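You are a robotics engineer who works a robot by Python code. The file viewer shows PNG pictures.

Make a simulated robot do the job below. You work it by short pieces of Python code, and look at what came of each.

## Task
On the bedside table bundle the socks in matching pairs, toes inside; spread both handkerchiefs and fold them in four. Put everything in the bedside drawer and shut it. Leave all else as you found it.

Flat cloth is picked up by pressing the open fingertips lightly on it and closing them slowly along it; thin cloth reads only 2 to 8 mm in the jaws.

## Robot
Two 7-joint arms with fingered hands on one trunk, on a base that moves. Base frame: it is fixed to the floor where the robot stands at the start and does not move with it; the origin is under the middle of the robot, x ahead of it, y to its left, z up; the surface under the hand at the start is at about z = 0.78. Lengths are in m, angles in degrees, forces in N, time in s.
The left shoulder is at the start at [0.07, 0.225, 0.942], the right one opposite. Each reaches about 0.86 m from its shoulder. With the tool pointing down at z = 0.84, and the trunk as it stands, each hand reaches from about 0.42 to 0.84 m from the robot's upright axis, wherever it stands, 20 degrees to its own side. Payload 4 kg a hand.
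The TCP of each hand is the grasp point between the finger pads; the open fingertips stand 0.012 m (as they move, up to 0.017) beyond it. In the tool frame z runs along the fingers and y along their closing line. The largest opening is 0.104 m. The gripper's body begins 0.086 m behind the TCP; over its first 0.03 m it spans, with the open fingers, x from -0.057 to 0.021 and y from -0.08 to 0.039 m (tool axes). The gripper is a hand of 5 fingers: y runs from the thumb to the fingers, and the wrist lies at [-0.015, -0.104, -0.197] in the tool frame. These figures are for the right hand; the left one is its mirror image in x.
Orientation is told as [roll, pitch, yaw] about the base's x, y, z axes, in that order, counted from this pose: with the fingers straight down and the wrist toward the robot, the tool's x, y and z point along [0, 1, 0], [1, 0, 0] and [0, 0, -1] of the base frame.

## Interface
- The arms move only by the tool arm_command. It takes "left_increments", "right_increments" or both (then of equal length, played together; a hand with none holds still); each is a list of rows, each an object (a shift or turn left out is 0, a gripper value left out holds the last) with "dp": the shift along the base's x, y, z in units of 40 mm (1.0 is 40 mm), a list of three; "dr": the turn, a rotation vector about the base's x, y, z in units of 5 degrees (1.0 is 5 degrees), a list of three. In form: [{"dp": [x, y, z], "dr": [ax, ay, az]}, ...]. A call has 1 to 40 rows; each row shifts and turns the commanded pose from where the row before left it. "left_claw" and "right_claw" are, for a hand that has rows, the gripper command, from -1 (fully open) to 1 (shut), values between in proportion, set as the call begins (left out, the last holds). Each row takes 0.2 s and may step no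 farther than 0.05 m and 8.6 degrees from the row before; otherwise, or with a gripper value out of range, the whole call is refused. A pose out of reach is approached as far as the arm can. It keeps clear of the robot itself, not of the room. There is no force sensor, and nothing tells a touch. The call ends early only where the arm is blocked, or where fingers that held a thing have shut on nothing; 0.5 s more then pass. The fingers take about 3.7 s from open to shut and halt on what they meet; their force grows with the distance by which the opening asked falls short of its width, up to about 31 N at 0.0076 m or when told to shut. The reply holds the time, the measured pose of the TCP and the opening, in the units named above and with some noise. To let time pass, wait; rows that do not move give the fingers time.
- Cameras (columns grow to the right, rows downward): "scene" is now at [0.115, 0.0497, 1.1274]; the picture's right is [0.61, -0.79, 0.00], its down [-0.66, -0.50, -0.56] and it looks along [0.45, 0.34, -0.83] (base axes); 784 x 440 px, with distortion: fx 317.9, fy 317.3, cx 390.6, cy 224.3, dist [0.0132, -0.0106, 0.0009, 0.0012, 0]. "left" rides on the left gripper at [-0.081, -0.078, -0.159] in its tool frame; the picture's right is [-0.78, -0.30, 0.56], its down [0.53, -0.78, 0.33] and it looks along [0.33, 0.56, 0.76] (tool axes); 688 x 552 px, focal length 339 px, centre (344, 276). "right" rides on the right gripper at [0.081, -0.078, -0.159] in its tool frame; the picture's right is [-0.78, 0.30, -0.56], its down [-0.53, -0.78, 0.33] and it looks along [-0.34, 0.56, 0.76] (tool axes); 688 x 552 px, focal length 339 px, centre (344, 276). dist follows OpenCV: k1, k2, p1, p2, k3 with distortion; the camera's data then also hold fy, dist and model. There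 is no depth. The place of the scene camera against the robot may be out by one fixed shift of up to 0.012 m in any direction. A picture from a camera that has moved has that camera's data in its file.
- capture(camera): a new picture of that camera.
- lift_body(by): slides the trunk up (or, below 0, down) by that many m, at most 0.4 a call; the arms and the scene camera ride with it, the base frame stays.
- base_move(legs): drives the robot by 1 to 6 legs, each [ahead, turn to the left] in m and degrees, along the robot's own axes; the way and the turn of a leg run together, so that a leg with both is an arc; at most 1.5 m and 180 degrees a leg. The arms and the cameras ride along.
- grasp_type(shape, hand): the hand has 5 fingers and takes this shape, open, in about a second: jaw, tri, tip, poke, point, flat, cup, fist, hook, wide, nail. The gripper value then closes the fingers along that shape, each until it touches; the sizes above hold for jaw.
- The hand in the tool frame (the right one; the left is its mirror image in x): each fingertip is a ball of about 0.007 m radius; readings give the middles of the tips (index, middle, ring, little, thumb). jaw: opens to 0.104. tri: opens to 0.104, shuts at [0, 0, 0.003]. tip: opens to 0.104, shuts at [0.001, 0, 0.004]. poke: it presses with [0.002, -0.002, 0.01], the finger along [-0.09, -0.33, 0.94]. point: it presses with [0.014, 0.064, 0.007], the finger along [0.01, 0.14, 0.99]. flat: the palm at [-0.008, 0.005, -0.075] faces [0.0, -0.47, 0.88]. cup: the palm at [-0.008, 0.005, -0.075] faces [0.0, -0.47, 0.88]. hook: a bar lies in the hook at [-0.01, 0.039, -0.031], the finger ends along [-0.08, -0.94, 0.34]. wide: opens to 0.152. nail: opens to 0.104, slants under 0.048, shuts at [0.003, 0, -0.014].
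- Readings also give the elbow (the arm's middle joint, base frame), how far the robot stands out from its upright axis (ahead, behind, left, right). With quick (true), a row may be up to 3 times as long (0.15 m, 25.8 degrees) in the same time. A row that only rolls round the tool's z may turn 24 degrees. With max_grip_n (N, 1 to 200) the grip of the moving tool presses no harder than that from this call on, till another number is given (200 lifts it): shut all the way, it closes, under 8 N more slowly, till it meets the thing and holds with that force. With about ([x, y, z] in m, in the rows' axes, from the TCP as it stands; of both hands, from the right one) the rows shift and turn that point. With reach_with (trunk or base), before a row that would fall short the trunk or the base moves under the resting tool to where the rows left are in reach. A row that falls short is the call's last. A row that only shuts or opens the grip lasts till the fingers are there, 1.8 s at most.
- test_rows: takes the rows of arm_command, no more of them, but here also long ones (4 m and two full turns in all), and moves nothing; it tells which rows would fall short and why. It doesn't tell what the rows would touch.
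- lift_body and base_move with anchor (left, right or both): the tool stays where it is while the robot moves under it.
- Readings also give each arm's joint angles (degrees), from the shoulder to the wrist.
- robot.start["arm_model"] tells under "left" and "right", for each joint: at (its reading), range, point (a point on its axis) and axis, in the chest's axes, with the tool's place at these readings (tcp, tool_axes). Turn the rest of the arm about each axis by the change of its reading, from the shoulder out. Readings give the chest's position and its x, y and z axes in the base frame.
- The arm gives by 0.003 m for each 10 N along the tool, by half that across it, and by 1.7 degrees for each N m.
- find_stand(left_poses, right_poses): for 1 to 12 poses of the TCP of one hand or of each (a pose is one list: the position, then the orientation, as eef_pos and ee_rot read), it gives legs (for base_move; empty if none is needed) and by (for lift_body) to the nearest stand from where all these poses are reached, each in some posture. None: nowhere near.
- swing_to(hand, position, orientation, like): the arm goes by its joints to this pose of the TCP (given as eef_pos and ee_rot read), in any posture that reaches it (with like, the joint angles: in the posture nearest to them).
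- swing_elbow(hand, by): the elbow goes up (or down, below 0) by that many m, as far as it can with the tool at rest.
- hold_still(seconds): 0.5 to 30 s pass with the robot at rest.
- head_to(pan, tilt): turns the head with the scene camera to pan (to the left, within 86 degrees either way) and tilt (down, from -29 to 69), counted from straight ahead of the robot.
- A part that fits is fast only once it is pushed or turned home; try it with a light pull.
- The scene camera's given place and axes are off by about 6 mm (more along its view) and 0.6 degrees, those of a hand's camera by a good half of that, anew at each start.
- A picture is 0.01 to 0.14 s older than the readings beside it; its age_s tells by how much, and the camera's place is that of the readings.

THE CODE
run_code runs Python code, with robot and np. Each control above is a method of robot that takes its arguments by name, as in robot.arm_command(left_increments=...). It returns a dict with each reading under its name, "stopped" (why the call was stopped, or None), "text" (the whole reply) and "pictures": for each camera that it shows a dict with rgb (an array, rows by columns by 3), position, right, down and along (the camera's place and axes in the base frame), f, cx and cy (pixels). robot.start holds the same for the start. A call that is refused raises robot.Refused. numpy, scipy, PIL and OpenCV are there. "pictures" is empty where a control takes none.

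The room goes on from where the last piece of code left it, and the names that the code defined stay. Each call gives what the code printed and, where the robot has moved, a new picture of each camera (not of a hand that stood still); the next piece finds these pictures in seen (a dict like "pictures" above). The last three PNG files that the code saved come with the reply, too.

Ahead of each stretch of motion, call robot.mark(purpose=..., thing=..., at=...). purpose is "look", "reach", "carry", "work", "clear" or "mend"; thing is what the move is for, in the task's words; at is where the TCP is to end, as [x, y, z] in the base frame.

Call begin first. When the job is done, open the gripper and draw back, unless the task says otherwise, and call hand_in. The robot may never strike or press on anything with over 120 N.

Request:
begin()

```text
The code runs in /workdir/runs/start0.
clock: 0.0
left_eef_pos: [0.4371, 0.4269, 0.8606]
left_ee_rot: [-0.1, 0.0, 0.0]
left_width: 0.1036
left_shape: jaw
left_fingertips: [[-0.0066, 0.0586, 0.0033], [0.0111, 0.059, 0.0037], [0.0273, 0.0609, -0.0001], [0.0427, 0.0576, -0.019], [-0.0001, -0.0585, 0.0022]]
left_joint angles: [3.4, 80.3, 26.7, 119.0, 79.4, -87.5, 24.4]
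left_elbow: [0.091, 0.552, 0.897]
right_eef_pos: [0.521, 0.0272, 0.8097]
right_ee_rot: [0.1, 0.0, 0.1]
right_width: 0.1036
right_shape: jaw
right_fingertips: [[0.0059, 0.0579, 0.0028], [-0.0111, 0.0588, 0.0044], [-0.0268, 0.0587, -0.0002], [-0.0434, 0.0564, -0.0185], [-0.0012, -0.0584, 0.0023]]
right_joint angles: [92.2, 15.5, -81.0, 104.3, -122.8, 96.5, -95.9]
right_elbow: [0.393, -0.294, 0.958]
trunk travel left (down, up): [-0.437, 0.503]
robot x, y, heading: [-0.0014, 0.0018, 0.0]
stands out: [0.6, 0.27, 0.62, 0.35]
chest position: [0.0001, 0.0001, 0.9423]
chest axes: [[1.0, 0.0, -0.0001], [0.0, 1.0, -0.0002], [0.0001, 0.0002, 1.0]]
head pan, tilt: [37.4, 55.6]
at 0 s; pictures: scene, right, left
```

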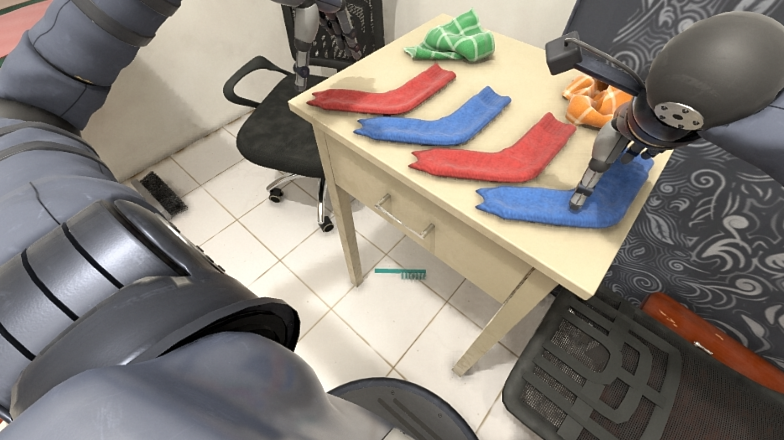

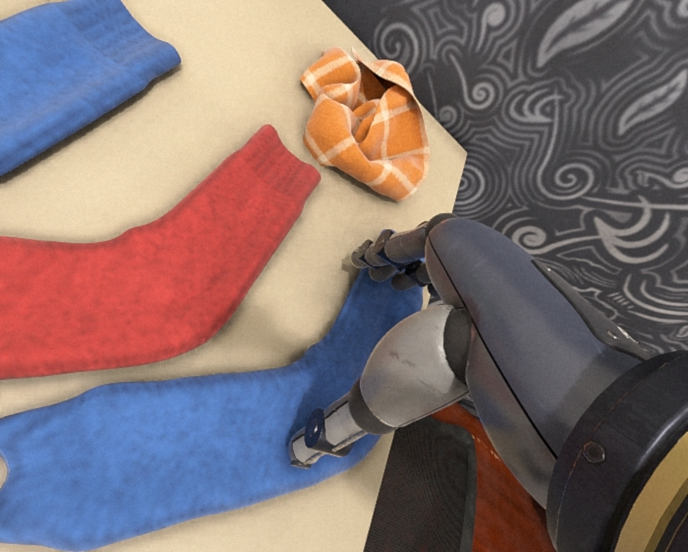

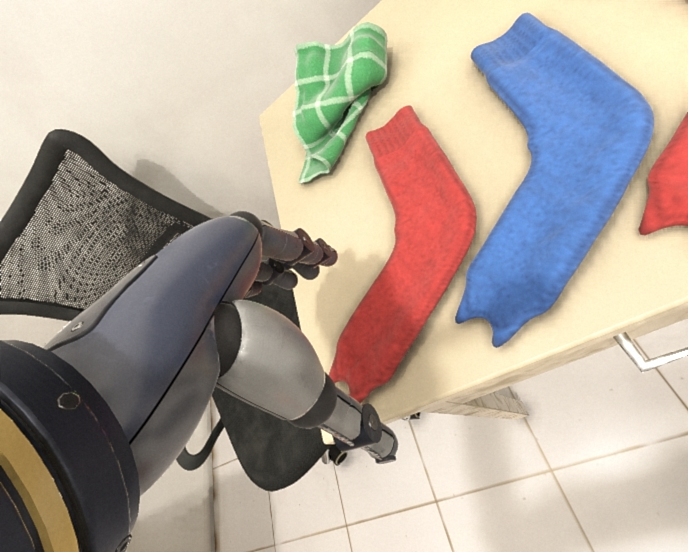

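```python
import numpy as np, cv2, json
from PIL import Image
s=robot.start
print(s.keys())
for k,v in s['pictures'].items():
    print(k,{a:(b if a!='rgb' else b.shape) for a,b in v.items()})
print(json.dumps(s['arm_model'],default=lambda o:np.asarray(o).tolist()))
print([m for m in dir(robot) if not m.startswith('_')])
im=s['pictures']['scene']['rgb']
Image.fromarray(im[0:330,270:700]).resize((1290,990),Image.LANCZOS).save('a.png')
```

```text
dict_keys(['stopped', 'text', 'clock', 'left_eef_pos', 'left_ee_rot', 'left_width', 'left_shape', 'left_fingertips', 'left_joint angles', 'left_elbow', 'right_eef_pos', 'right_ee_rot', 'right_width', 'right_shape', 'right_fingertips', 'right_joint angles', 'right_elbow', 'trunk travel left (down, up)', 'robot x, y, heading', 'stands out', 'chest position', 'chest axes', 'head pan, tilt', 'pictures', 'arm_model'])
scene {'position': array([0.115 , 0.0497, 1.1274]), 'right': array([ 6.073e-01, -7.945e-01,  1.000e-04]), 'down': array([-0.6558, -0.5013, -0.5645]), 'along': array([ 0.4485,  0.3428, -0.8254]), 'f': 317.9, 'cx': 390.6, 'cy': 224.3, 'fy': 317.3, 'dist': array([ 0.0132, -0.0106,  0.0009,  0.0012,  0.    ]), 'model': 'radial', 'age_s': 0.05, 'rgb': (440, 784, 3)}
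right {'position': array([0.4427, 0.1074, 0.9683]), 'right': array([ 0.2965, -0.7763,  0.5561]), 'down': array([-0.7752, -0.5358, -0.3346]), 'along': array([ 0.5577, -0.3319, -0.7608]), 'f': 338.7, 'cx': 344.0, 'cy': 276.0, 'age_s': 0.046, 'rgb': (552, 688, 3)}
left {'position': array([0.3577, 0.346 , 1.0189]), 'right': array([-0.2943, -0.7768, -0.5568]), 'down': array([-0.7767,  0.5339, -0.3341]), 'along': array([ 0.5568,  0.3342, -0.7604]), 'f': 338.7, 'cx': 344.0, 'cy': 276.0, 'age_s': 0.034, 'rgb': (552, 688, 3)}
{"left": {"at": [3.37, 80.33, 26.69, 119.02, 79.43, -87.51, 24.43], "range": [[-66.0, 170.0], [-23.0, 147.0], [-147.0, 147.0], [2.0, 144.0], [-164.0, 164.0], [-115.0, 115.0], [-172.0, 172.0]], "point": [[0.0699, 0.1548, 0.0001], [0.0699, 0.2248, 0.0001], [0.0708, 0.3224, -0.0165], [0.0904, 0.5516, -0.0453], [0.1736, 0.5287, 0.0076], [0.3322, 0.4418, 0.1159], [0.3654, 0.4418, 0.072]], "axis": [[0.0, -1.0, -0.0002], [0.9983, 0.0, 0.0589], [-0.0099, -0.9858, 0.1676], [0.5003, -0.15, -0.8528], [-0.7523, 0.4124, -0.5139], [-0.3297, -0.9108, -0.2483], [-0.6026, 0.0005, 0.7981]], "slides": [false, false, false, false, false, false, false], "tcp": [0.4368, 0.4266, -0.0813], "tool_axes": [[-0.0004, 1.0, -0.001], [1.0, 0.0004, 0.0009], [0.0009, -0.001, -1.0]]}, "right": {"at": [92.25, 15.5, -80.96, 104.32, -122.79, 96.52, -95.86], "range": [[-66.0, 170.0], [-23.0, 147.0], [-147.0, 147.0], [2.0, 144.0], [-164.0, 164.0], [-115.0, 115.0], [-172.0, 172.0]], "point": [[0.0699, -0.1552, 0.0], [0.0699, -0.2252, 0.0], [0.1652, -0.2516, 0.0038], [0.3928, -0.2943, 0.0159], [0.4138, -0.1968, 0.0326], [0.4162, 0.0115, 0.0649], [0.4494, 0.0116, 0.021]], "axis": [[0.0, -1.0, -0.0002], [0.0393, 0.0002, -0.9992], [0.9629, -0.2673, 0.0379], [-0.0808, -0.1516, 0.9851], [0.0114, 0.9882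, 0.153], [-0.7941, 0.1019, -0.5991], [0.6024, 0.0017, -0.7982]], "slides": [false, false, false, false, false, false, false], "tcp": [0.5208, 0.0269, -0.1323], "tool_axes": [[-0.0012, 1.0, 0.0013], [1.0, 0.0012, 0.0008], [0.0008, 0.0013, -1.0]]}}
['Refused', 'start']
at 0 s; pictures: a.png
```

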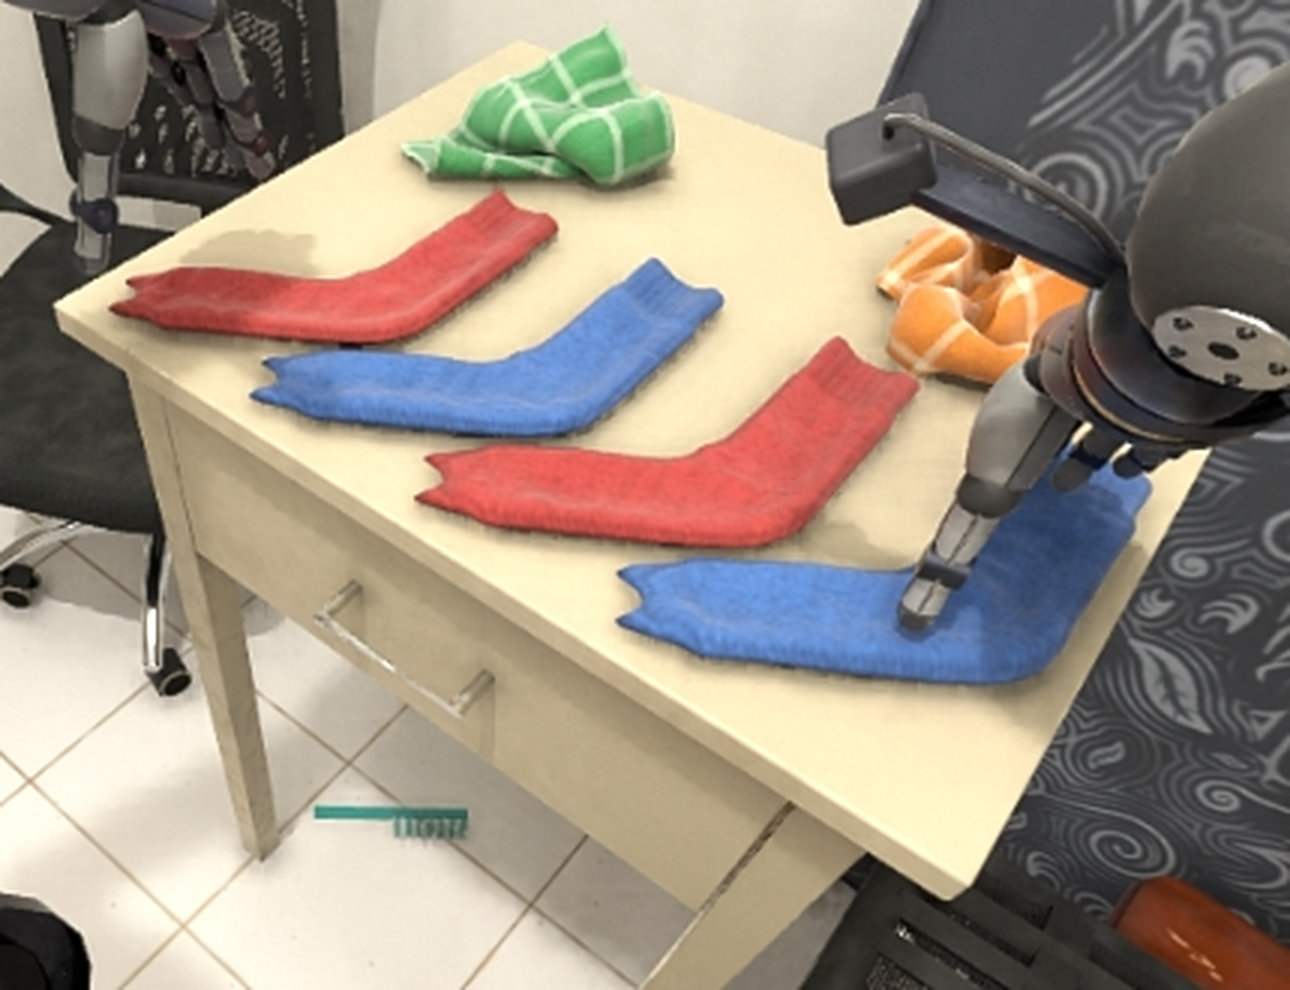

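```python
def proj(c,P):
    P=np.asarray(P,float); d=P-np.asarray(c['position'])
    x=d@np.asarray(c['right']); y=d@np.asarray(c['down']); z=d@np.asarray(c['along'])
    z=np.where(z>1e-3,z,np.nan)
    x=x/z; y=y/z
    if 'dist' in c and c['dist'] is not None:
        k1,k2,p1,p2,k3=c['dist']; r2=x*x+y*y
        r2=np.where(r2<3.0,r2,np.nan)
        k=1+k1*r2+k2*r2**2+k3*r2**3
        x,y=x*k+2*p1*x*y+p2*(r2+2*x*x), y*k+p1*(r2+2*y*y)+2*p2*x*y
    return np.stack([c['f']*x+c['cx'],c.get('fy',c['f'])*y+c['cy']],-1)
def ray(c,u,v):
    if 'dist' in c and c['dist'] is not None:
        K=np.array([[c['f'],0,c['cx']],[0,c.get('fy',c['f']),c['cy']],[0,0,1]])
        x,y=cv2.undistortPoints(np.array([[[u,v]]],float),K,np.asarray(c['dist'],float))[0,0]
    else: x=(u-c['cx'])/c['f']; y=(v-c['cy'])/c['f']
    d=x*np.asarray(c['right'])+y*np.asarray(c['down'])+np.asarray(c['along'])
    return np.asarray(c['position'],float),d/np.linalg.norm(d)
def onz(c,u,v,z=0.78):
    o,d=ray(c,u,v); return o+d*(z-o[2])/d[2]
def tri(*obs):
    A=np.zeros((3,3));b=np.zeros(3)
    rs=[ray(*o) for o in obs]
    for o,d in rs:
        M=np.eye(3)-np.outer(d,d);A+=M;b+=M@o
    p=np.linalg.solve(A,b)
    return p,[round(float(np.linalg.norm(np.cross(p-o,d))),4) for o,d in rs]
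def ortho(c,z=0.78,xr=(0.30,0.85),yr=(-0.12,0.56),ppm=1500,grid=0.05,name=None,pts=()):
    H=int((xr[1]-xr[0])*ppm);W=int((yr[1]-yr[0])*ppm)
    X=xr[1]-np.arange(H)/ppm;Y=yr[1]-np.arange(W)/ppm
    XX,YY=np.meshgrid(X,Y,indexing='ij')
    uv=proj(c,np.stack([XX,YY,np.full_like(XX,z)],-1)).astype(np.float32)
    uv=np.nan_to_num(uv,nan=-10)
    im=cv2.remap(np.ascontiguousarray(c['rgb']),uv[...,0].copy(),uv[...,1].copy(),cv2.INTER_CUBIC)
    if grid:
        ov=im.copy()
        for x in np.arange(np.ceil(xr[0]/grid)*grid,xr[1],grid):
            r=int(round((xr[1]-x)*ppm));cv2.line(ov,(0,r),(W,r),(0,0,0),1)
        for y in np.arange(np.ceil(yr[0]/grid)*grid,yr[1],grid):
            q=int(round((yr[1]-y)*ppm));cv2.line(ov,(q,0),(q,H),(0,0,0),1)
        im=cv2.addWeighted(im,0.7,ov,0.3,0)
        for x in np.arange(np.ceil(xr[0]/grid)*grid,xr[1],grid):
            r=int(round((xr[1]-x)*ppm));cv2.putText(im,'%.2f'%x,(2,r-2),0,0.45,(255,0,255),1,cv2.LINE_AA)
        for y in np.arange(np.ceil(yr[0]/grid)*grid,yr[1],grid):
            q=int(round((yr[1]-y)*ppm));cv2.putText(im,'%.2f'%y,(q+2,12),0,0.45,(255,0,255),1,cv2.LINE_AA)
    for p in pts:
        cv2.circle(im,(int((yr[1]-p[1])*ppm),int((xr[1]-p[0])*ppm)),4,(255,255,0),-1)
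    if name: Image.fromarray(im).save(name)
    return im
def crop(c,u0,v0,u1,v1,k=3,name='crop.png'):
    im=c['rgb'][v0:v1,u0:u1]; Image.fromarray(im).resize((im.shape[1]*k,im.shape[0]*k),Image.LANCZOS).save(name)
P0=s['pictures']
for k in P0: ortho(P0[k],name=f'o_{k}.png')
sc=P0['scene'];L=P0['left'];R=P0['right']
print('tbl far-left',tri((sc,443.5,13.5),(L,260,114)))
print('tbl far-right?',onz(R,466,153))
print('corners',[onz(sc,*p).round(3) for p in [(289,101),(443.5,13.5),(592,295)]])
print('red1 cuff L',tri((sc,436.5,64),(L,367,133)),tri((sc,455.5,74),(L,410,106)))
print('blue1 cuff',tri((sc,487.5,86),(L,472,53)),tri((sc,511,99),(L,527,13),(R,180,60)))
print('red2 cuff',tri((sc,549,112),(R,269,124)),tri((sc,576,126),(R,320,175)))
print('blue1 toes',tri((sc,357,120),(L,456,321)),tri((sc,353.5,132),(L,496,346)))
```

```text
tbl far-left (array([0.93405399, 0.50233258, 0.75214012]), [0.0005, 0.0005])
tbl far-right? [ 0.84849133 -0.07144817  0.78      ]
corners [array([0.407, 0.503, 0.78 ]), array([0.872, 0.468, 0.78 ]), array([ 0.366, -0.048,  0.78 ])]
red1 cuff L (array([0.68557386, 0.36707365, 0.77057524]), [0.0007, 0.0007]) (array([0.67380253, 0.31548092, 0.77169334]), [0.0016, 0.0016])
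blue1 cuff (array([0.67169259, 0.24399793, 0.77422003]), [0.0014, 0.0014]) (array([0.65851595, 0.19437392, 0.77659867]), [0.0048, 0.0014, 0.0043])
red2 cuff (array([0.66600257, 0.1245685 , 0.77456859]), [0.0043, 0.0043]) (array([0.66333147, 0.07186434, 0.76944451]), [0.0027, 0.0027])
blue1 toes (array([0.44967133, 0.38247624, 0.76830513]), [0.002, 0.002]) (array([0.42119704, 0.36668097, 0.76837192]), [0.0027, 0.0027])
at 0 s; pictures: o_scene.png, o_right.png, o_left.png
```

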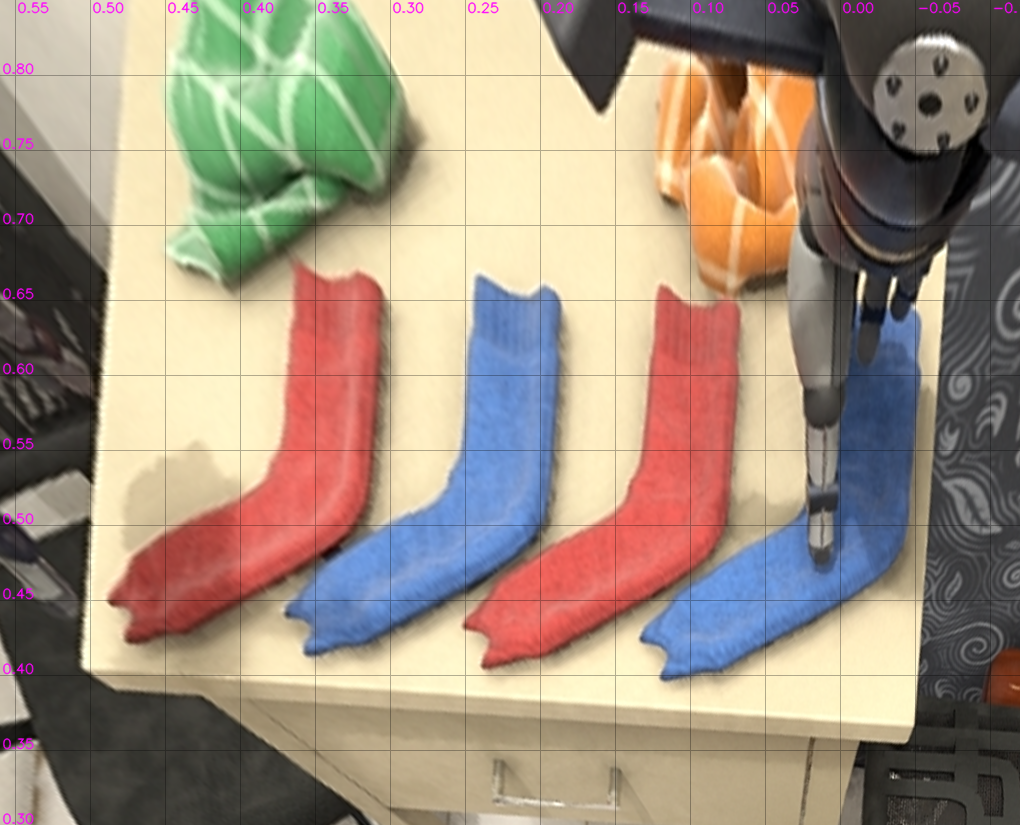

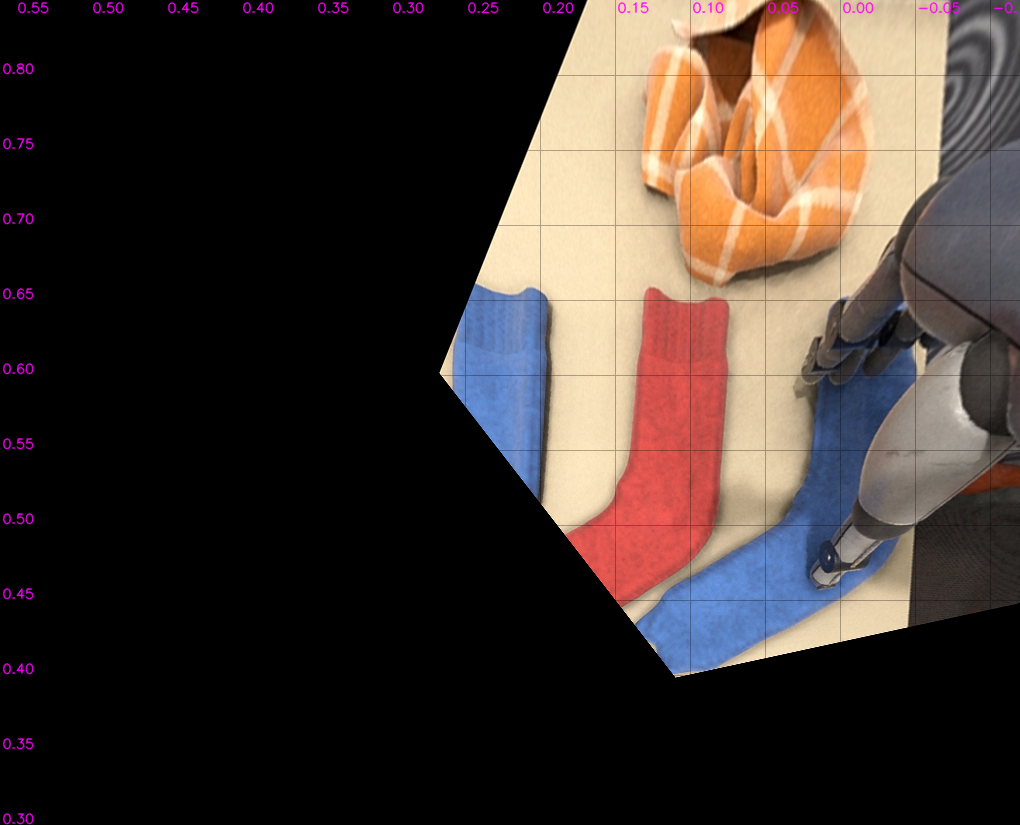

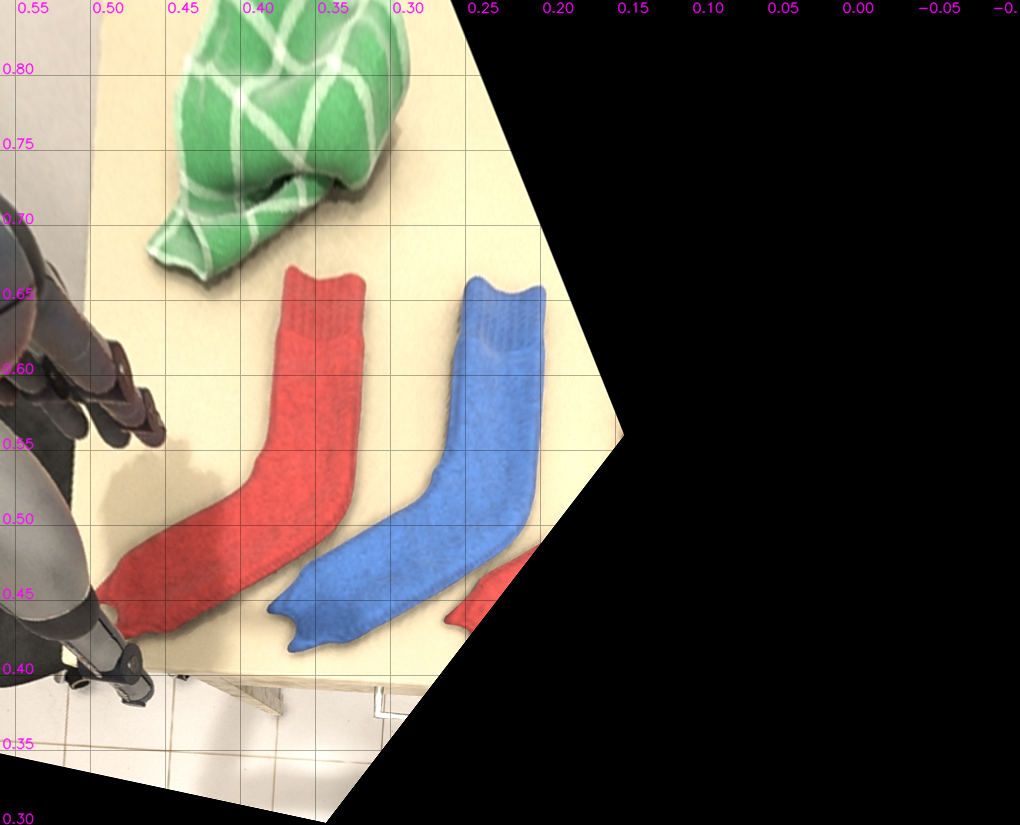

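```python
from scipy.spatial.transform import Rotation as Rot
from scipy.optimize import least_squares
R0=np.array([[0,1,0],[1,0,0],[0,0,-1.]]).T
def Rof(rpy): return Rot.from_euler('xyz',rpy,degrees=True).as_matrix()@R0
def rpyof(Rm): return Rot.from_matrix(Rm@R0.T).as_euler('xyz',degrees=True)
AM=s['arm_model']
def fk(h,q,full=False):
    m=AM[h]; Rm=np.eye(3); t=np.zeros(3); pts=[];axs=[]
    for i in range(7):
        a=np.array(m['axis'][i]);a=a/np.linalg.norm(a);p=np.array(m['point'][i])
        pts.append(Rm@p+t);axs.append(Rm@a)
        th=np.radians(q[i]-m['at'][i]);K=np.array([[0,-a[2],a[1]],[a[2],0,-a[0]],[-a[1],a[0],0]])
        Ri=np.eye(3)+np.sin(th)*K+(1-np.cos(th))*K@K
        t=Rm@(p-Ri@p)+t; Rm=Rm@Ri
    P=Rm@np.array(m['tcp'])+t; T=Rm@np.array(m['tool_axes']).T
    return (P,T,np.array(pts),np.array(axs)) if full else (P,T)
def ik(h,P,T,q0,margin=3,it=60):
    rg=np.array(AM[h]['range']);q=np.array(q0,float)
    for k in range(it):
        p,t,pts,ax=fk(h,q,True)
        e=np.r_[P-p,0.2*Rot.from_matrix(T@t.T).as_rotvec()]
        if np.linalg.norm(e)<5e-4: return q,True
        J=np.r_[np.cross(ax,p-pts).T,0.2*ax.T]
        w=np.ones(7)
        for _ in range(2):
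            dq=w*((J*w).T@np.linalg.solve((J*w)@(J*w).T+1e-4*np.eye(6),e))
            bad=((q>=rg[:,1]-margin-1e-6)&(dq>0))|((q<=rg[:,0]+margin+1e-6)&(dq<0))
            w[bad]=0
        dq=np.degrees(dq);dq*=min(1,20/max(np.abs(dq).max(),1e-9))
        q=np.clip(q+dq,rg[:,0]+margin,rg[:,1]-margin)
    return q,False
for zc in (0.942,1.10,1.2):
  print('chest z',zc)
  for yaw in (-30,0,45,90):
    print(' right hand yaw',yaw,' rows x=.35...85, cols y=.25..-.3')
    out=[]
    for x in np.arange(0.35,0.86,0.1):
        row=''
        for y in np.arange(0.25,-0.31,-0.05):
            q,ok=ik('right',np.array([x,y,0.79-zc]),Rof([0,0,yaw]),[40,50,-50,100,-90,80,-60])
            row+='#' if ok else '.'
        out.append(row)
    print('   ',' '.join(out))
```

```text
chest z 0.942
 right hand yaw -30  rows x=.35...85, cols y=.25..-.3
    ..#####..... ..########## ..########## ...######### .....####### ............
 right hand yaw 0  rows x=.35...85, cols y=.25..-.3
    .#####...... .########### .########### ..########## ....######## ............
 right hand yaw 45  rows x=.35...85, cols y=.25..-.3
    ######...... ##########.. ########.... ..###....... ............ ............
 right hand yaw 90  rows x=.35...85, cols y=.25..-.3
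    ###......... ............ ............ ............ ............ ............
chest z 1.1
 right hand yaw -30  rows x=.35...85, cols y=.25..-.3
    ..######.... ..########## ..########## ...######### ......###### ............
 right hand yaw 0  rows x=.35...85, cols y=.25..-.3
    .######..... .########### .########### ..########## ....######## ............
 right hand yaw 45  rows x=.35...85, cols y=.25..-.3
    #######..### ###########. #########... ..####...... ............ ............
 right hand yaw 90  rows x=.35...85, cols y=.25..-.3
    ######...... ............ ............ ............ ............ ............
chest z 1.2
 right hand yaw -30  rows x=.35...85, cols y=.25..-.3
    ..########.. ..########## ...######### ....######## .......##### ............
 right hand yaw 0  rows x=.35...85, cols y=.25..-.3
    .#######...# .########..# .########### ...######### ......###### ............
 right hand yaw 45  rows x=.35...85, cols y=.25..-.3
    #####.###### ###########. ##########.. ............ ............ ............
 right hand yaw 90  rows x=.35...85, cols y=.25..-.3
    #######..... ............ ............ ............ ............ ............
at 0 s; pictures: none, as the robot has not moved
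```

```python
seedsA=[[20,60,10,100,70,-85,30],[40,70,-30,90,30,-85,60],[60,60,-60,90,0,-80,100],[10,40,40,100,100,-85,0]]
seedsB=[[60,40,-60,100,-120,90,-90],[40,60,-20,100,-100,85,-120],[10,50,30,100,-70,85,-150]]
def reach(h,P,rpy,zc,seeds):
    for sd in seeds:
        q,ok=ik(h,np.array([P[0],P[1],P[2]-zc]),Rof(rpy),sd,it=40)
        if ok: return q
    return None
for zc in (0.942,1.12):
  for nm,sd in (('A',seedsA),('B',seedsB)):
    print('chest z',zc,nm,'rows x=.35...75, cols y=.25..-.3')
    for yaw in (-90,-60,-30,0,30,60,90,120):
        out=[]
        for x in np.arange(0.35,0.76,0.1):
            out.append(''.join('#' if reach('right',[x,y,0.79],[0,0,yaw],zc,sd) is not None else '.' for y in np.arange(0.2,-0.31,-0.1)))
        print('  yaw',yaw,'\t',' '.join(out))
print(fk('right',s['left_joint angles'])[0],rpyof(fk('right',s['left_joint angles'])[1]))
```

```text
chest z 0.942 A rows x=.35...75, cols y=.25..-.3
  yaw -90 	 ..#### ..#### ..#### ...### ......
  yaw -60 	 .###.. .##### .##### ..#### ....##
  yaw -30 	 .##... .##### .##### .##### ..####
  yaw 0 	 ###... ###### ###### .##### ..####
  yaw 30 	 ###... ###### ###### ###### ..####
  yaw 60 	 ###.## ###### ###### ###### ......
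  yaw 90 	 ###### ###### ###### .##### ......
  yaw 120 	 ###### ###### .##### ...... ......
chest z 0.942 B rows x=.35...75, cols y=.25..-.3
  yaw -90 	 .##### ..#### ..#### ...### ......
  yaw -60 	 .###.. .##### .##### ..#### ....##
  yaw -30 	 .##... .##### .##### .##### ..####
  yaw 0 	 ###... ###### ###### .##### ..####
  yaw 30 	 ###... ###### #####. #####. ......
  yaw 60 	 ###... ###... ##.... ...... ......
  yaw 90 	 #..... ...... ...... ...... ......
  yaw 120 	 .#.... .#.... ...... ...... ......
chest z 1.12 A rows x=.35...75, cols y=.25..-.3
  yaw -90 	 ...... ....## ..#### ...### ......
  yaw -60 	 ...### .##### .##### ..#### ....##
  yaw -30 	 .###.. .##### .##### .##### ...###
  yaw 0 	 ###... ###### ###### .##### ..####
  yaw 30 	 ###..# ###### ###### ###### ..####
  yaw 60 	 ###### ###### ###### .##### ......
  yaw 90 	 ###### ###### ###### ..#### ......
  yaw 120 	 ###### ###### .##### ...... ......
chest z 1.12 B rows x=.35...75, cols y=.25..-.3
  yaw -90 	 .##### ..#### ..#### ...### ......
  yaw -60 	 .##### .##### .##### ..#### ....##
  yaw -30 	 .###.. .##### .##### .##### ...###
  yaw 0 	 ###... ###### ###### .##### ..####
  yaw 30 	 ###..# ###### ###### #####. ......
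  yaw 60 	 ###### ####.. ###... ...... ......
  yaw 90 	 ###..# .#.... ...... ...... ......
  yaw 120 	 .#.... ...... ...... ...... ......
[ 0.43707515 -0.42695593 -0.0815294 ] [ 0.08510771 -0.11161103 -0.02448989]
at 0 s; pictures: none, as the robot has not moved
```

```python
print('floor pts',[onz(sc,*p,0).round(2) for p in [(275,195),(325,226),(160,192),(130,182),(240,122),(356,286),(458,375),(400,275),(400,380),(478,432)]])
robot.mark(purpose='look',thing='floor and chairs beside the bedside table',at=list(s['right_eef_pos']))
r=robot.head_to(pan=-35,tilt=50)
c1=robot.capture(camera='scene')
print(c1.keys())
c1=c1['pictures']['scene']; Image.fromarray(c1['rgb']).save('h1.png')
print(r['text'])
```

```text
floor pts [array([0.54, 1.04, 0.  ]), array([0.55, 0.74, 0.  ]), array([0.23, 1.47, 0.  ]), array([0.17, 1.64, 0.  ]), array([0.77, 1.59, 0.  ]), array([0.42, 0.45, 0.  ]), array([ 0.39, -0.01,  0.  ]), array([ 0.56,  0.34, -0.  ]), array([0.26, 0.13, 0.  ]), array([ 0.29, -0.14,  0.  ])]
dict_keys(['stopped', 'text', 'taken', 'pictures'])
clock: 1.8
left_eef_pos: [0.4371, 0.4269, 0.8607]
left_ee_rot: [-0.1, 0.0, 0.0]
left_width: 0.1036
left_shape: jaw
left_fingertips: [[-0.0066, 0.0586, 0.0033], [0.0111, 0.059, 0.0037], [0.0273, 0.0609, -0.0001], [0.0427, 0.0576, -0.019], [-0.0001, -0.0585, 0.0022]]
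left_joint angles: [3.4, 80.3, 26.7, 119.0, 79.4, -87.5, 24.4]
left_elbow: [0.091, 0.552, 0.897]
right_eef_pos: [0.521, 0.0272, 0.8098]
right_ee_rot: [0.1, 0.0, 0.1]
right_width: 0.1036
right_shape: jaw
right_fingertips: [[0.0059, 0.0579, 0.0028], [-0.0111, 0.0588, 0.0044], [-0.0268, 0.0587, -0.0002], [-0.0434, 0.0564, -0.0185], [-0.0012, -0.0584, 0.0023]]
right_joint angles: [92.2, 15.5, -81.0, 104.3, -122.8, 96.5, -95.9]
right_elbow: [0.393, -0.294, 0.958]
trunk travel left (down, up): [-0.437, 0.503]
robot x, y, heading: [-0.0014, 0.0018, 0.0]
stands out: [0.6, 0.27, 0.62, 0.35]
chest position: [0.0001, 0.0001, 0.9423]
chest axes: [[1.0, 0.0, -0.0001], [0.0, 1.0, -0.0002], [0.0001, 0.0002, 1.0]]
head pan, tilt: [-34.9, 50.0]
at 2 s; pictures: scene, h1.png
```

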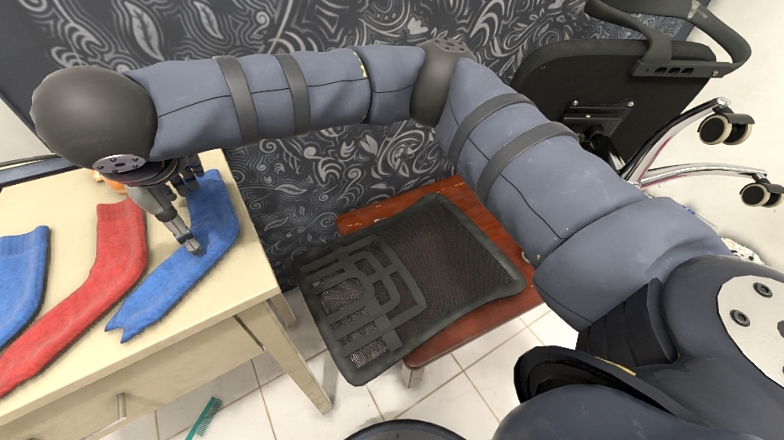

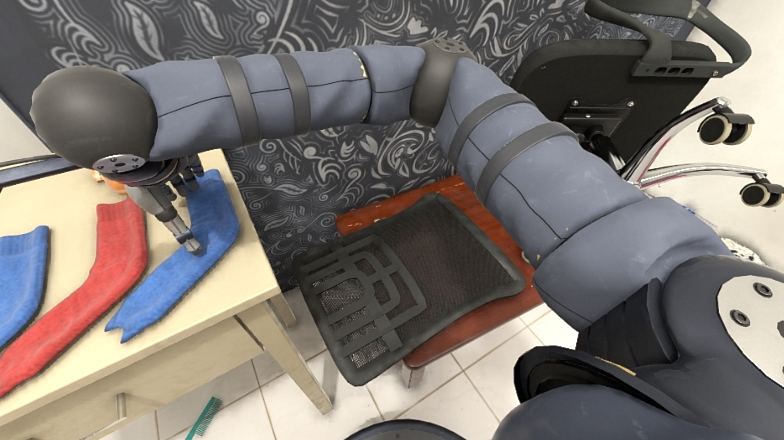

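```python
r=robot.head_to(pan=86,tilt=32)
c2=robot.capture(camera='scene')['pictures']['scene']
print({a:b for a,b in c2.items() if a!='rgb'})
print({a:b for a,b in c1.items() if a!='rgb'})
for k,(a,b) in {'FR':((592,295),(276,285)),'blue2 toe':((475.5,207),(121,343)),'blue2 toe2':((475.5,191),(105,331)),'hand post':((432,226),(121,395))}.items():
    print(k,onz(sc,*a).round(4),onz(c1,*b).round(4),tri((sc,*a),(c1,*b)))
```

```text
{'position': array([0.0579, 0.1046, 1.1664]), 'right': array([ 9.973e-01, -7.320e-02, -1.000e-04]), 'down': array([-0.0389, -0.528 , -0.8483]), 'along': array([ 0.062 ,  0.8461, -0.5295]), 'f': 317.9, 'cx': 390.6, 'cy': 224.3, 'fy': 317.3, 'dist': array([ 0.0132, -0.0106,  0.0009,  0.0012,  0.    ]), 'model': 'radial', 'age_s': 0.024}
{'position': array([ 0.1228, -0.0504,  1.1357]), 'right': array([-5.717e-01, -8.205e-01,  2.000e-04]), 'down': array([-0.6287,  0.4379, -0.6427]), 'along': array([ 0.5272, -0.3675, -0.7662]), 'f': 317.9, 'cx': 390.6, 'cy': 224.3, 'fy': 317.3, 'dist': array([ 0.0132, -0.0106,  0.0009,  0.0012,  0.    ]), 'model': 'radial', 'age_s': 0.053}
FR [ 0.3657 -0.0483  0.78  ] [ 0.3681 -0.0457  0.78  ] (array([ 0.36080279, -0.04596686,  0.78867629]), [0.0011, 0.0011])
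blue2 toe [0.3975 0.1189 0.78  ] [0.3977 0.1232 0.78  ] (array([0.3864855 , 0.11619589, 0.79403083]), [0.0003, 0.0003])
blue2 toe2 [0.4229 0.1329 0.78  ] [0.4236 0.1366 0.78  ] (array([0.4131777 , 0.13025694, 0.79165208]), [0.0004, 0.0004])
hand post [0.3348 0.149  0.78  ] [0.3389 0.1299 0.78  ] (array([0.39173115, 0.17448827, 0.69142184]), [0.0008, 0.0008])
at 4 s; pictures: scene
```

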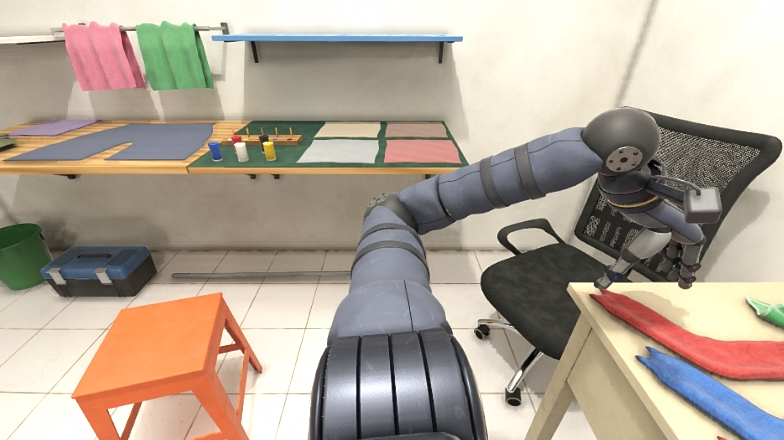

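```python
print('stool leg',onz(c2,261,372,0).round(2))
for z in (0.35,0.4,0.45): print(z,[onz(c2,*p,z).round(2) for p in [(222,293),(203,372),(71,395),(122,310)]])
print('wall',onz(c2,470,250,0).round(2),'shelf',[onz(c2,466,166,z).round(2) for z in (0.7,0.8,0.9)])
print('chair wheel',onz(c2,513,400,0).round(2),onz(c2,482,335,0).round(2))
print('chair back top', tri((c2,622,108),(L,50,131)), tri((c2,783,140),(L,50,131)))
print('FL corner',tri((c2,569,283),(sc,289,101)),onz(c2,569,283))
print('toes',tri((c2,590,294),(sc,313,92)),tri((c2,636,357),(sc,353.5,132),(L,496,346)),tri((c2,637,345),(sc,357,120),(L,456,321)))
print('LR',tri((L,527,13),(R,180,60)))
```

```text
stool leg [-0.4  0.9  0. ]
0.35 [array([-0.49,  0.99,  0.35]), array([-0.42,  0.67,  0.35]), array([-0.74,  0.63,  0.35]), array([-0.79,  0.93,  0.35])]
0.4 [array([-0.45,  0.93,  0.4 ]), array([-0.39,  0.64,  0.4 ]), array([-0.69,  0.6 ,  0.4 ]), array([-0.74,  0.88,  0.4 ])]
0.45 [array([-0.42,  0.88,  0.45]), array([-0.36,  0.61,  0.45]), array([-0.64,  0.57,  0.45]), array([-0.69,  0.83,  0.45])]
wall [0.66 1.64 0.  ] shelf [array([0.44, 1.26, 0.7 ]), array([0.36, 1.01, 0.8 ]), array([0.28, 0.76, 0.9 ])]
chair wheel [0.55 0.72 0.  ] [0.53 1.01 0.  ]
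chair back top (array([0.18552387, 0.24452646, 1.08543747]), [0.0488, 0.0488]) (array([1.02816246, 0.78697051, 0.94070821]), [0.0131, 0.0131])
FL corner (array([0.41536116, 0.51780838, 0.76765869]), [0.0014, 0.0014]) [0.40252363 0.50383476 0.78      ]
toes (array([0.44005261, 0.48359935, 0.77751068]), [0.0108, 0.0108]) (array([0.42191632, 0.36518232, 0.76847455]), [0.0032, 0.0013, 0.0042]) (array([0.44984909, 0.38471891, 0.76365725]), [0.0046, 0.0046, 0.0005])
LR (array([0.65464654, 0.19713602, 0.77943569]), [0.0012, 0.0012])
at 4 s; pictures: none, as the robot has not moved
```

```python
def brief(r):
    out=[f"t={r['clock']} stopped={r['stopped']}"]
    for h in ('left','right'):
        out.append(f"{h}: p={np.round(r[h+'_eef_pos'],4).tolist()} rot={r[h+'_ee_rot']} w={r[h+'_width']} {r[h+'_shape']} q={r[h+'_joint angles']} el={r[h+'_elbow']}")
    out.append(f"base={r['robot x, y, heading']} chest={r['chest position']} head={r['head pan, tilt']}")
    print('\n'.join(out))
robot.mark(purpose='reach',thing='socks on the bedside table (stand centred before it)',at=[0.54,0.25,0.97])
r=robot.lift_body(by=0.16); brief(r)
r=robot.base_move(legs=[[0,85.7],[0.258,0],[0,-90.0]]); brief(r)
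r=robot.head_to(pan=0,tilt=52); brief(r)
ST=r
```

```text
t=6.8 stopped=None
left: p=[0.4379, 0.4267, 1.0194] rot=[-0.1, 0.0, 0.0] w=0.1036 jaw q=[3.5, 80.5, 26.4, 119.0, 79.5, -87.3, 24.5] el=[0.091, 0.552, 1.057]
right: p=[0.5218, 0.0274, 0.9691] rot=[0.0, 0.0, 0.1] w=0.1036 jaw q=[92.4, 15.5, -81.1, 104.2, -122.7, 96.4, -95.9] el=[0.393, -0.294, 1.1181]
base=[-0.0014, 0.0018, 0.0] chest=[0.0005, 0.0003, 1.1015] head=[85.8, 32.0]
t=16.2 stopped=None
left: p=[0.4839, 0.6554, 1.0209] rot=[-0.1, 0.0, -3.9] w=0.1036 jaw q=[3.7, 80.5, 26.4, 118.9, 79.6, -87.5, 24.5] el=[0.147, 0.804, 1.057]
right: p=[0.5398, 0.2508, 0.9694] rot=[0.0, 0.0, -3.9] w=0.1036 jaw q=[92.4, 15.5, -81.1, 104.3, -122.6, 96.4, -95.8] el=[0.39, -0.061, 1.118]
base=[0.0188, 0.2593, -4.1] chest=[0.0181, 0.26, 1.1015] head=[85.8, 32.0]
t=18.2 stopped=None
left: p=[0.4836, 0.6554, 1.021] rot=[-0.1, 0.0, -3.9] w=0.1036 jaw q=[3.7, 80.5, 26.4, 118.9, 79.6, -87.5, 24.5] el=[0.146, 0.804, 1.057]
right: p=[0.5399, 0.2508, 0.9694] rot=[0.0, 0.0, -3.9] w=0.1036 jaw q=[92.4, 15.5, -81.1, 104.3, -122.6, 96.4, -95.8] el=[0.39, -0.061, 1.118]
base=[0.0188, 0.2593, -4.0] chest=[0.0182, 0.2596, 1.1015] head=[0.0, 52.0]
at 18 s; pictures: scene, right, left
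```

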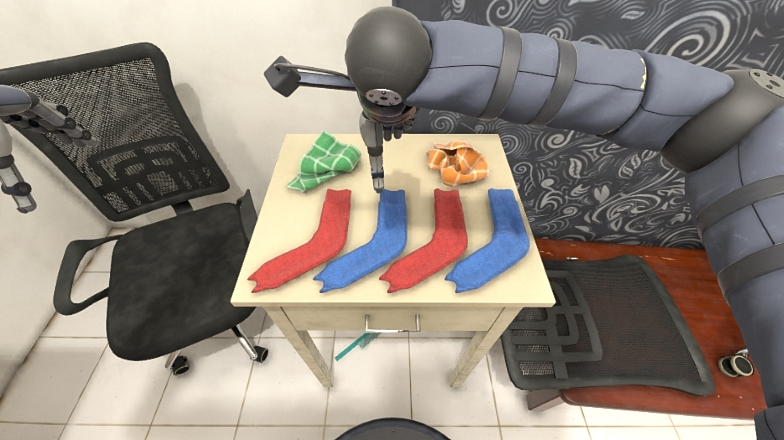

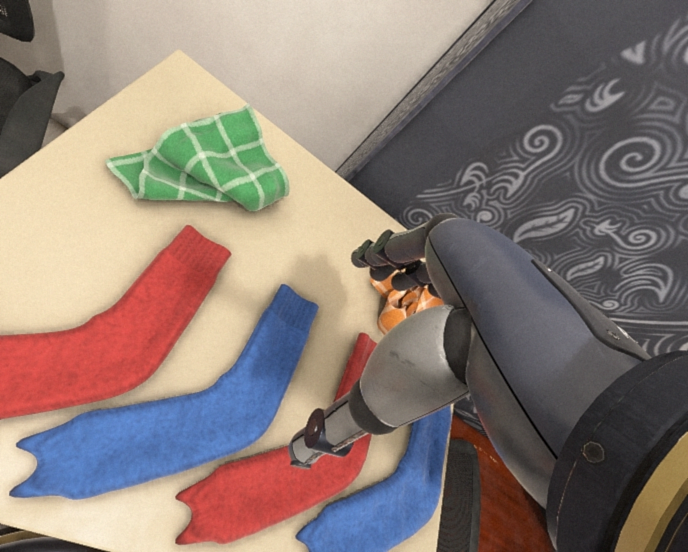

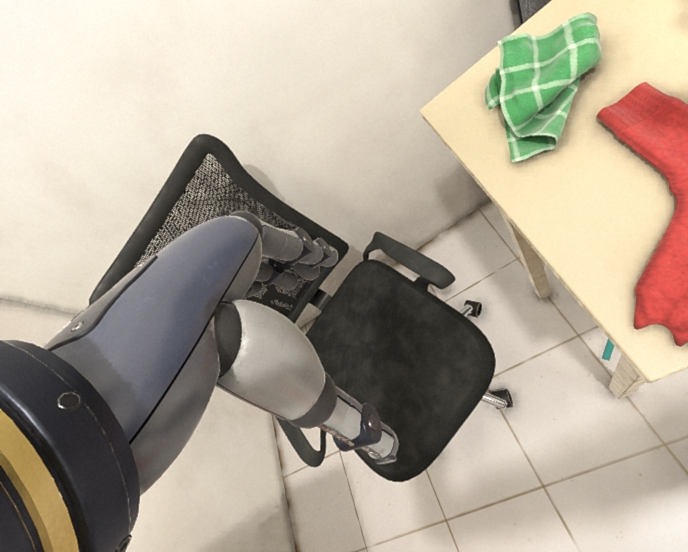

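```python
S1={k:dict(v) for k,v in seen.items()}
sc1,L1,R1=S1['scene'],S1['left'],S1['right']
def tiles(items,name,k=8,h=14):
    ims=[]
    for c,u,v in items:
        pad=cv2.copyMakeBorder(np.ascontiguousarray(c['rgb']),h,h,h,h,cv2.BORDER_CONSTANT)
        u0,v0=int(round(u)),int(round(v))
        t=cv2.resize(pad[v0:v0+2*h+1,u0:u0+2*h+1],None,fx=k,fy=k,interpolation=cv2.INTER_CUBIC)
        cv2.drawMarker(t,(int((h+u-u0+0.5)*k),int((h+v-v0+0.5)*k)),(255,0,255),cv2.MARKER_CROSS,14,1)
        cv2.putText(t,'%.1f,%.1f'%(u,v),(2,12),0,0.45,(255,0,255),1); ims.append(t)
    n=6
    while len(ims)%n: ims.append(np.zeros_like(ims[0]))
    Image.fromarray(np.vstack([np.hstack(ims[i:i+n]) for i in range(0,len(ims),n)])).save(name)
F={'BL':[(R1,179,49),(L1,420,110),(L,260,114),(sc1,286,134),(sc,443.5,13.5)],
   'FL':[(L1,649,381),(sc1,231,301),(sc,289,101),(c2,569,283)],
   'FR':[(sc1,555,302),(sc,592,295),(c1,276,285)],
   'BR':[(sc1,497,134),(R,466,153)],
   'r1c':[(R1,188,226),(L1,597,117),(L,367,133)],
   'b1t':[(R1,10,494),(L,496,346),(sc1,320,292),(sc,353.5,132)],
   'b1t2':[(R1,16,445),(L,456,321),(sc1,313,279),(sc,357,120)],
   'gc':[(R1,107,163),(L1,512,162),(L,301,182)]}
for k,v in F.items(): print(k,*tri(*v))
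tiles([o for v in F.values() for o in v],'t.png')
```

```text
BL [0.8959415  0.48676529 0.76657699] [0.0017, 0.0026, 0.0064, 0.005, 0.0049]
FL [0.41225879 0.51621025 0.76826893] [0.0035, 0.0029, 0.0034, 0.0007]
FR [ 0.36537117 -0.04634263  0.78135935] [0.0015, 0.0017, 0.0016]
BR [ 0.8107989  -0.05985008  0.7973181 ] [0.0046, 0.0046]
r1c [0.66129571 0.36454074 0.78298027] [0.0042, 0.0043, 0.0043]
b1t [0.41624574 0.36155533 0.77386351] [0.002, 0.0063, 0.0043, 0.0027]
b1t2 [0.44317933 0.37609623 0.77502395] [0.0019, 0.0067, 0.0048, 0.002]
gc [0.68418883 0.45833652 0.77601853] [0.0043, 0.0013, 0.0032]
at 18 s; pictures: t.png
```

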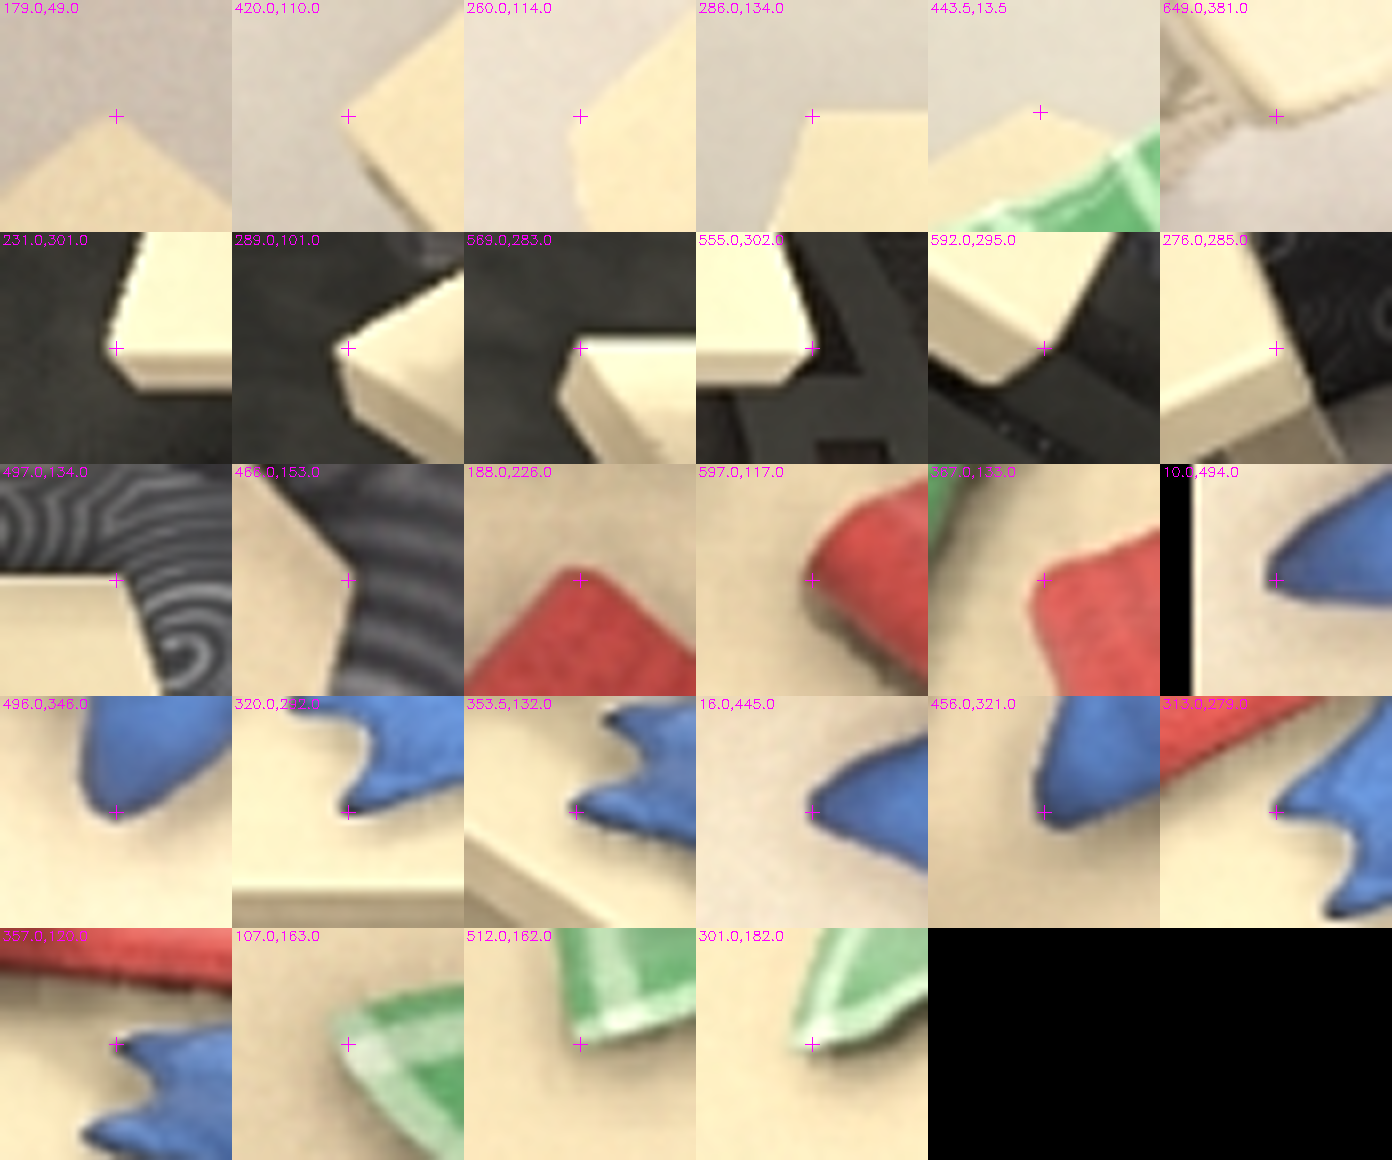

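```python
F={'BL':[(R1,178.7,48.6),(L1,419.4,110),(L,258.2,116.2),(sc1,285,133.3),(sc,443,12)],
   'FL':[(L1,648.5,380.5),(sc1,230,301.3),(sc,287.2,101.2),(c2,568.5,282)],
   'FR':[(sc1,555.2,302.3),(sc,592.7,295),(c1,277.5,283.5)],
   'BR':[(sc1,497.7,133.3),(R,467,152)],
   'b1t':[(R1,9.5,493.5),(L,495.5,346.2),(sc1,319.3,292),(sc,353,131.5)],
   'b1t2':[(R1,16,444.7),(L,455.7,321.5),(sc1,313,278.8),(sc,356.8,120.3)],
   'gc':[(R1,108,163.3),(L1,516.5,159.5),(L,301.5,180.5)],
   'r2t':[(R1,176,543),(sc1,387,292),(sc,408.5,166)],
   'r2t2':[(R1,176,497),(sc1,379,279),(sc,411.5,152.5),(L,640,234)],
   'b2t2':[(R1,297,538),(sc1,446,277),(sc,475.5,191),(c1,105,331)],
   'r1t':[(L1,680,345),(sc1,251,293),(sc,306.5,103)],
   'r1t2':[(L1,636,329),(sc1,247,279),(sc,312.5,94)],
   }
tiles([o for k in ('r2t','r2t2','b2t2','r1t','r1t2') for o in F[k]],'t.png')
for c,nm,st in [(sc,'scene',0),(c1,'scene',0),(c2,'scene',0),(L,'left',0),(R,'right',0),(sc1,'scene',1),(L1,'left',1),(R1,'right',1)]: c['name']=nm;c['stand']=st
def corr(c,cal,odo=None):
    d=dict(c); M=np.array([c['right'],c['down'],c['along']],float).T
    k=cal[c['name']]
    pos=np.asarray(c['position'],float)+M@k[:3]; M=M@Rot.from_rotvec(k[3:6]).as_matrix()
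    if c['name']=='scene': pos=pos+k[6:9]
    if odo is not None and c.get('stand',1)==0:
        Rz=Rot.from_rotvec([0,0,odo[2]]).as_matrix(); pos=Rz@pos+[odo[0],odo[1],0]; M=Rz@M
    d['position']=pos; d['right'],d['down'],d['along']=M.T; return d
def unpack(x): return {'scene':x[:9],'left':x[9:15],'right':x[15:21]},x[21:24]
sig=np.r_[[.003,.003,.005],[.006]*3,[.005]*3,[.002]*3,[.004]*3,[.002]*3,[.004]*3,[.003,.003,.004]]
keys=list(F)
def res(x):
    cal,odo=unpack(x); X=x[24:].reshape(-1,3); e=[x[:24]/sig]
    for i,k in enumerate(keys):
        for c,u,v in F[k]: e.append((proj(corr(c,cal,odo),X[i])-[u,v])/(0.5 if i<4 else 0.9))
    e.append((X[1:4,2]-X[0,2])/0.0005); e.append((X[0]-X[1]-X[3]+X[2])[:2]/0.0005)
    e.append([(X[0]-X[1])@(X[2]-X[1])/0.0003])
    return np.concatenate(e)
x0=np.r_[np.zeros(24),np.concatenate([tri(*F[k])[0] for k in keys])]
o=least_squares(res,x0,loss='soft_l1',x_scale=0.01)
CAL,ODO=unpack(o.x); print({k:v.round(4) for k,v in CAL.items()},ODO.round(4))
cov=np.linalg.inv(o.jac.T@o.jac); sd=np.sqrt(np.diag(cov))[24:].reshape(-1,3)
for k,X,e in zip(keys,o.x[24:].reshape(-1,3),sd): print(k,X.round(4),e.round(4))
print(np.round(res(o.x)[24:],1))
```

```text
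{'scene': array([-0.0016, -0.0046, -0.0014, -0.0021, -0.0005, -0.0067,  0.0029,
        0.0063, -0.0027]), 'left': array([ 0.0008, -0.0006, -0.0029,  0.0003,  0.0008,  0.0006]), 'right': array([-0.0011, -0.0002,  0.0002, -0.0009, -0.009 ,  0.0039])} [-0.0016 -0.0007 -0.0014]
BL [0.8825 0.4885 0.7766] [0.0028 0.0025 0.0026]
FL [0.4086 0.518  0.7766] [0.002  0.0021 0.0026]
FR [ 0.3736 -0.0421  0.7765] [0.0023 0.0029 0.0026]
BR [ 0.8476 -0.0716  0.7768] [0.0031 0.0032 0.0026]
b1t [0.4144 0.3645 0.7801] [0.0019 0.0019 0.0028]
b1t2 [0.4413 0.3786 0.7805] [0.0019 0.0019 0.0028]
gc [0.6762 0.4538 0.785 ] [0.0025 0.0022 0.003 ]
r2t [0.4063 0.2461 0.7815] [0.0019 0.0021 0.0028]
r2t2 [0.4342 0.2603 0.7794] [0.0019 0.002  0.0027]
b2t2 [0.426  0.1416 0.7806] [0.002  0.0023 0.0025]
r1t [0.4213 0.4814 0.7808] [0.002  0.0022 0.003 ]
r1t2 [0.4484 0.4958 0.7787] [0.0021 0.0022 0.003 ]
[-0.2 -0.1 -1.1 -0.1  0.5 -0.4  1.1 -0.8 -2.   0.8  0.2  0.3 -0.3  0.1
  0.3 -0.9 -0.   1.2  0.2 -0.8  0.4 -0.6 -0.1  1.4  0.4 -0.  -0.2  0.4
  0.   0.3 -0.4 -0.4  0.2  0.2 -0.2  0.5 -0.3 -0.3  0.6 -0.1 -0.3 -0.
  0.3 -0.2  0.5 -0.3  0.4  0.2 -0.4  0.6  0.1 -0.1  0.4  0.3 -0.5 -0.2
  0.1 -0.2 -0.4  0.  -0.4  0.2  0.1 -0.1 -0.   0.2 -1.4  2.5  0.1 -0.2
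  0.1 -1.  -0.1  0.4  1.3 -0.8 -0.4 -0.1 -0.1 -0.3  0.5  0.4 -1.  -0.1
  0.  -0.2  0.3 -0.2 -0.2 -0.1]
at 18 s; pictures: t.png
```

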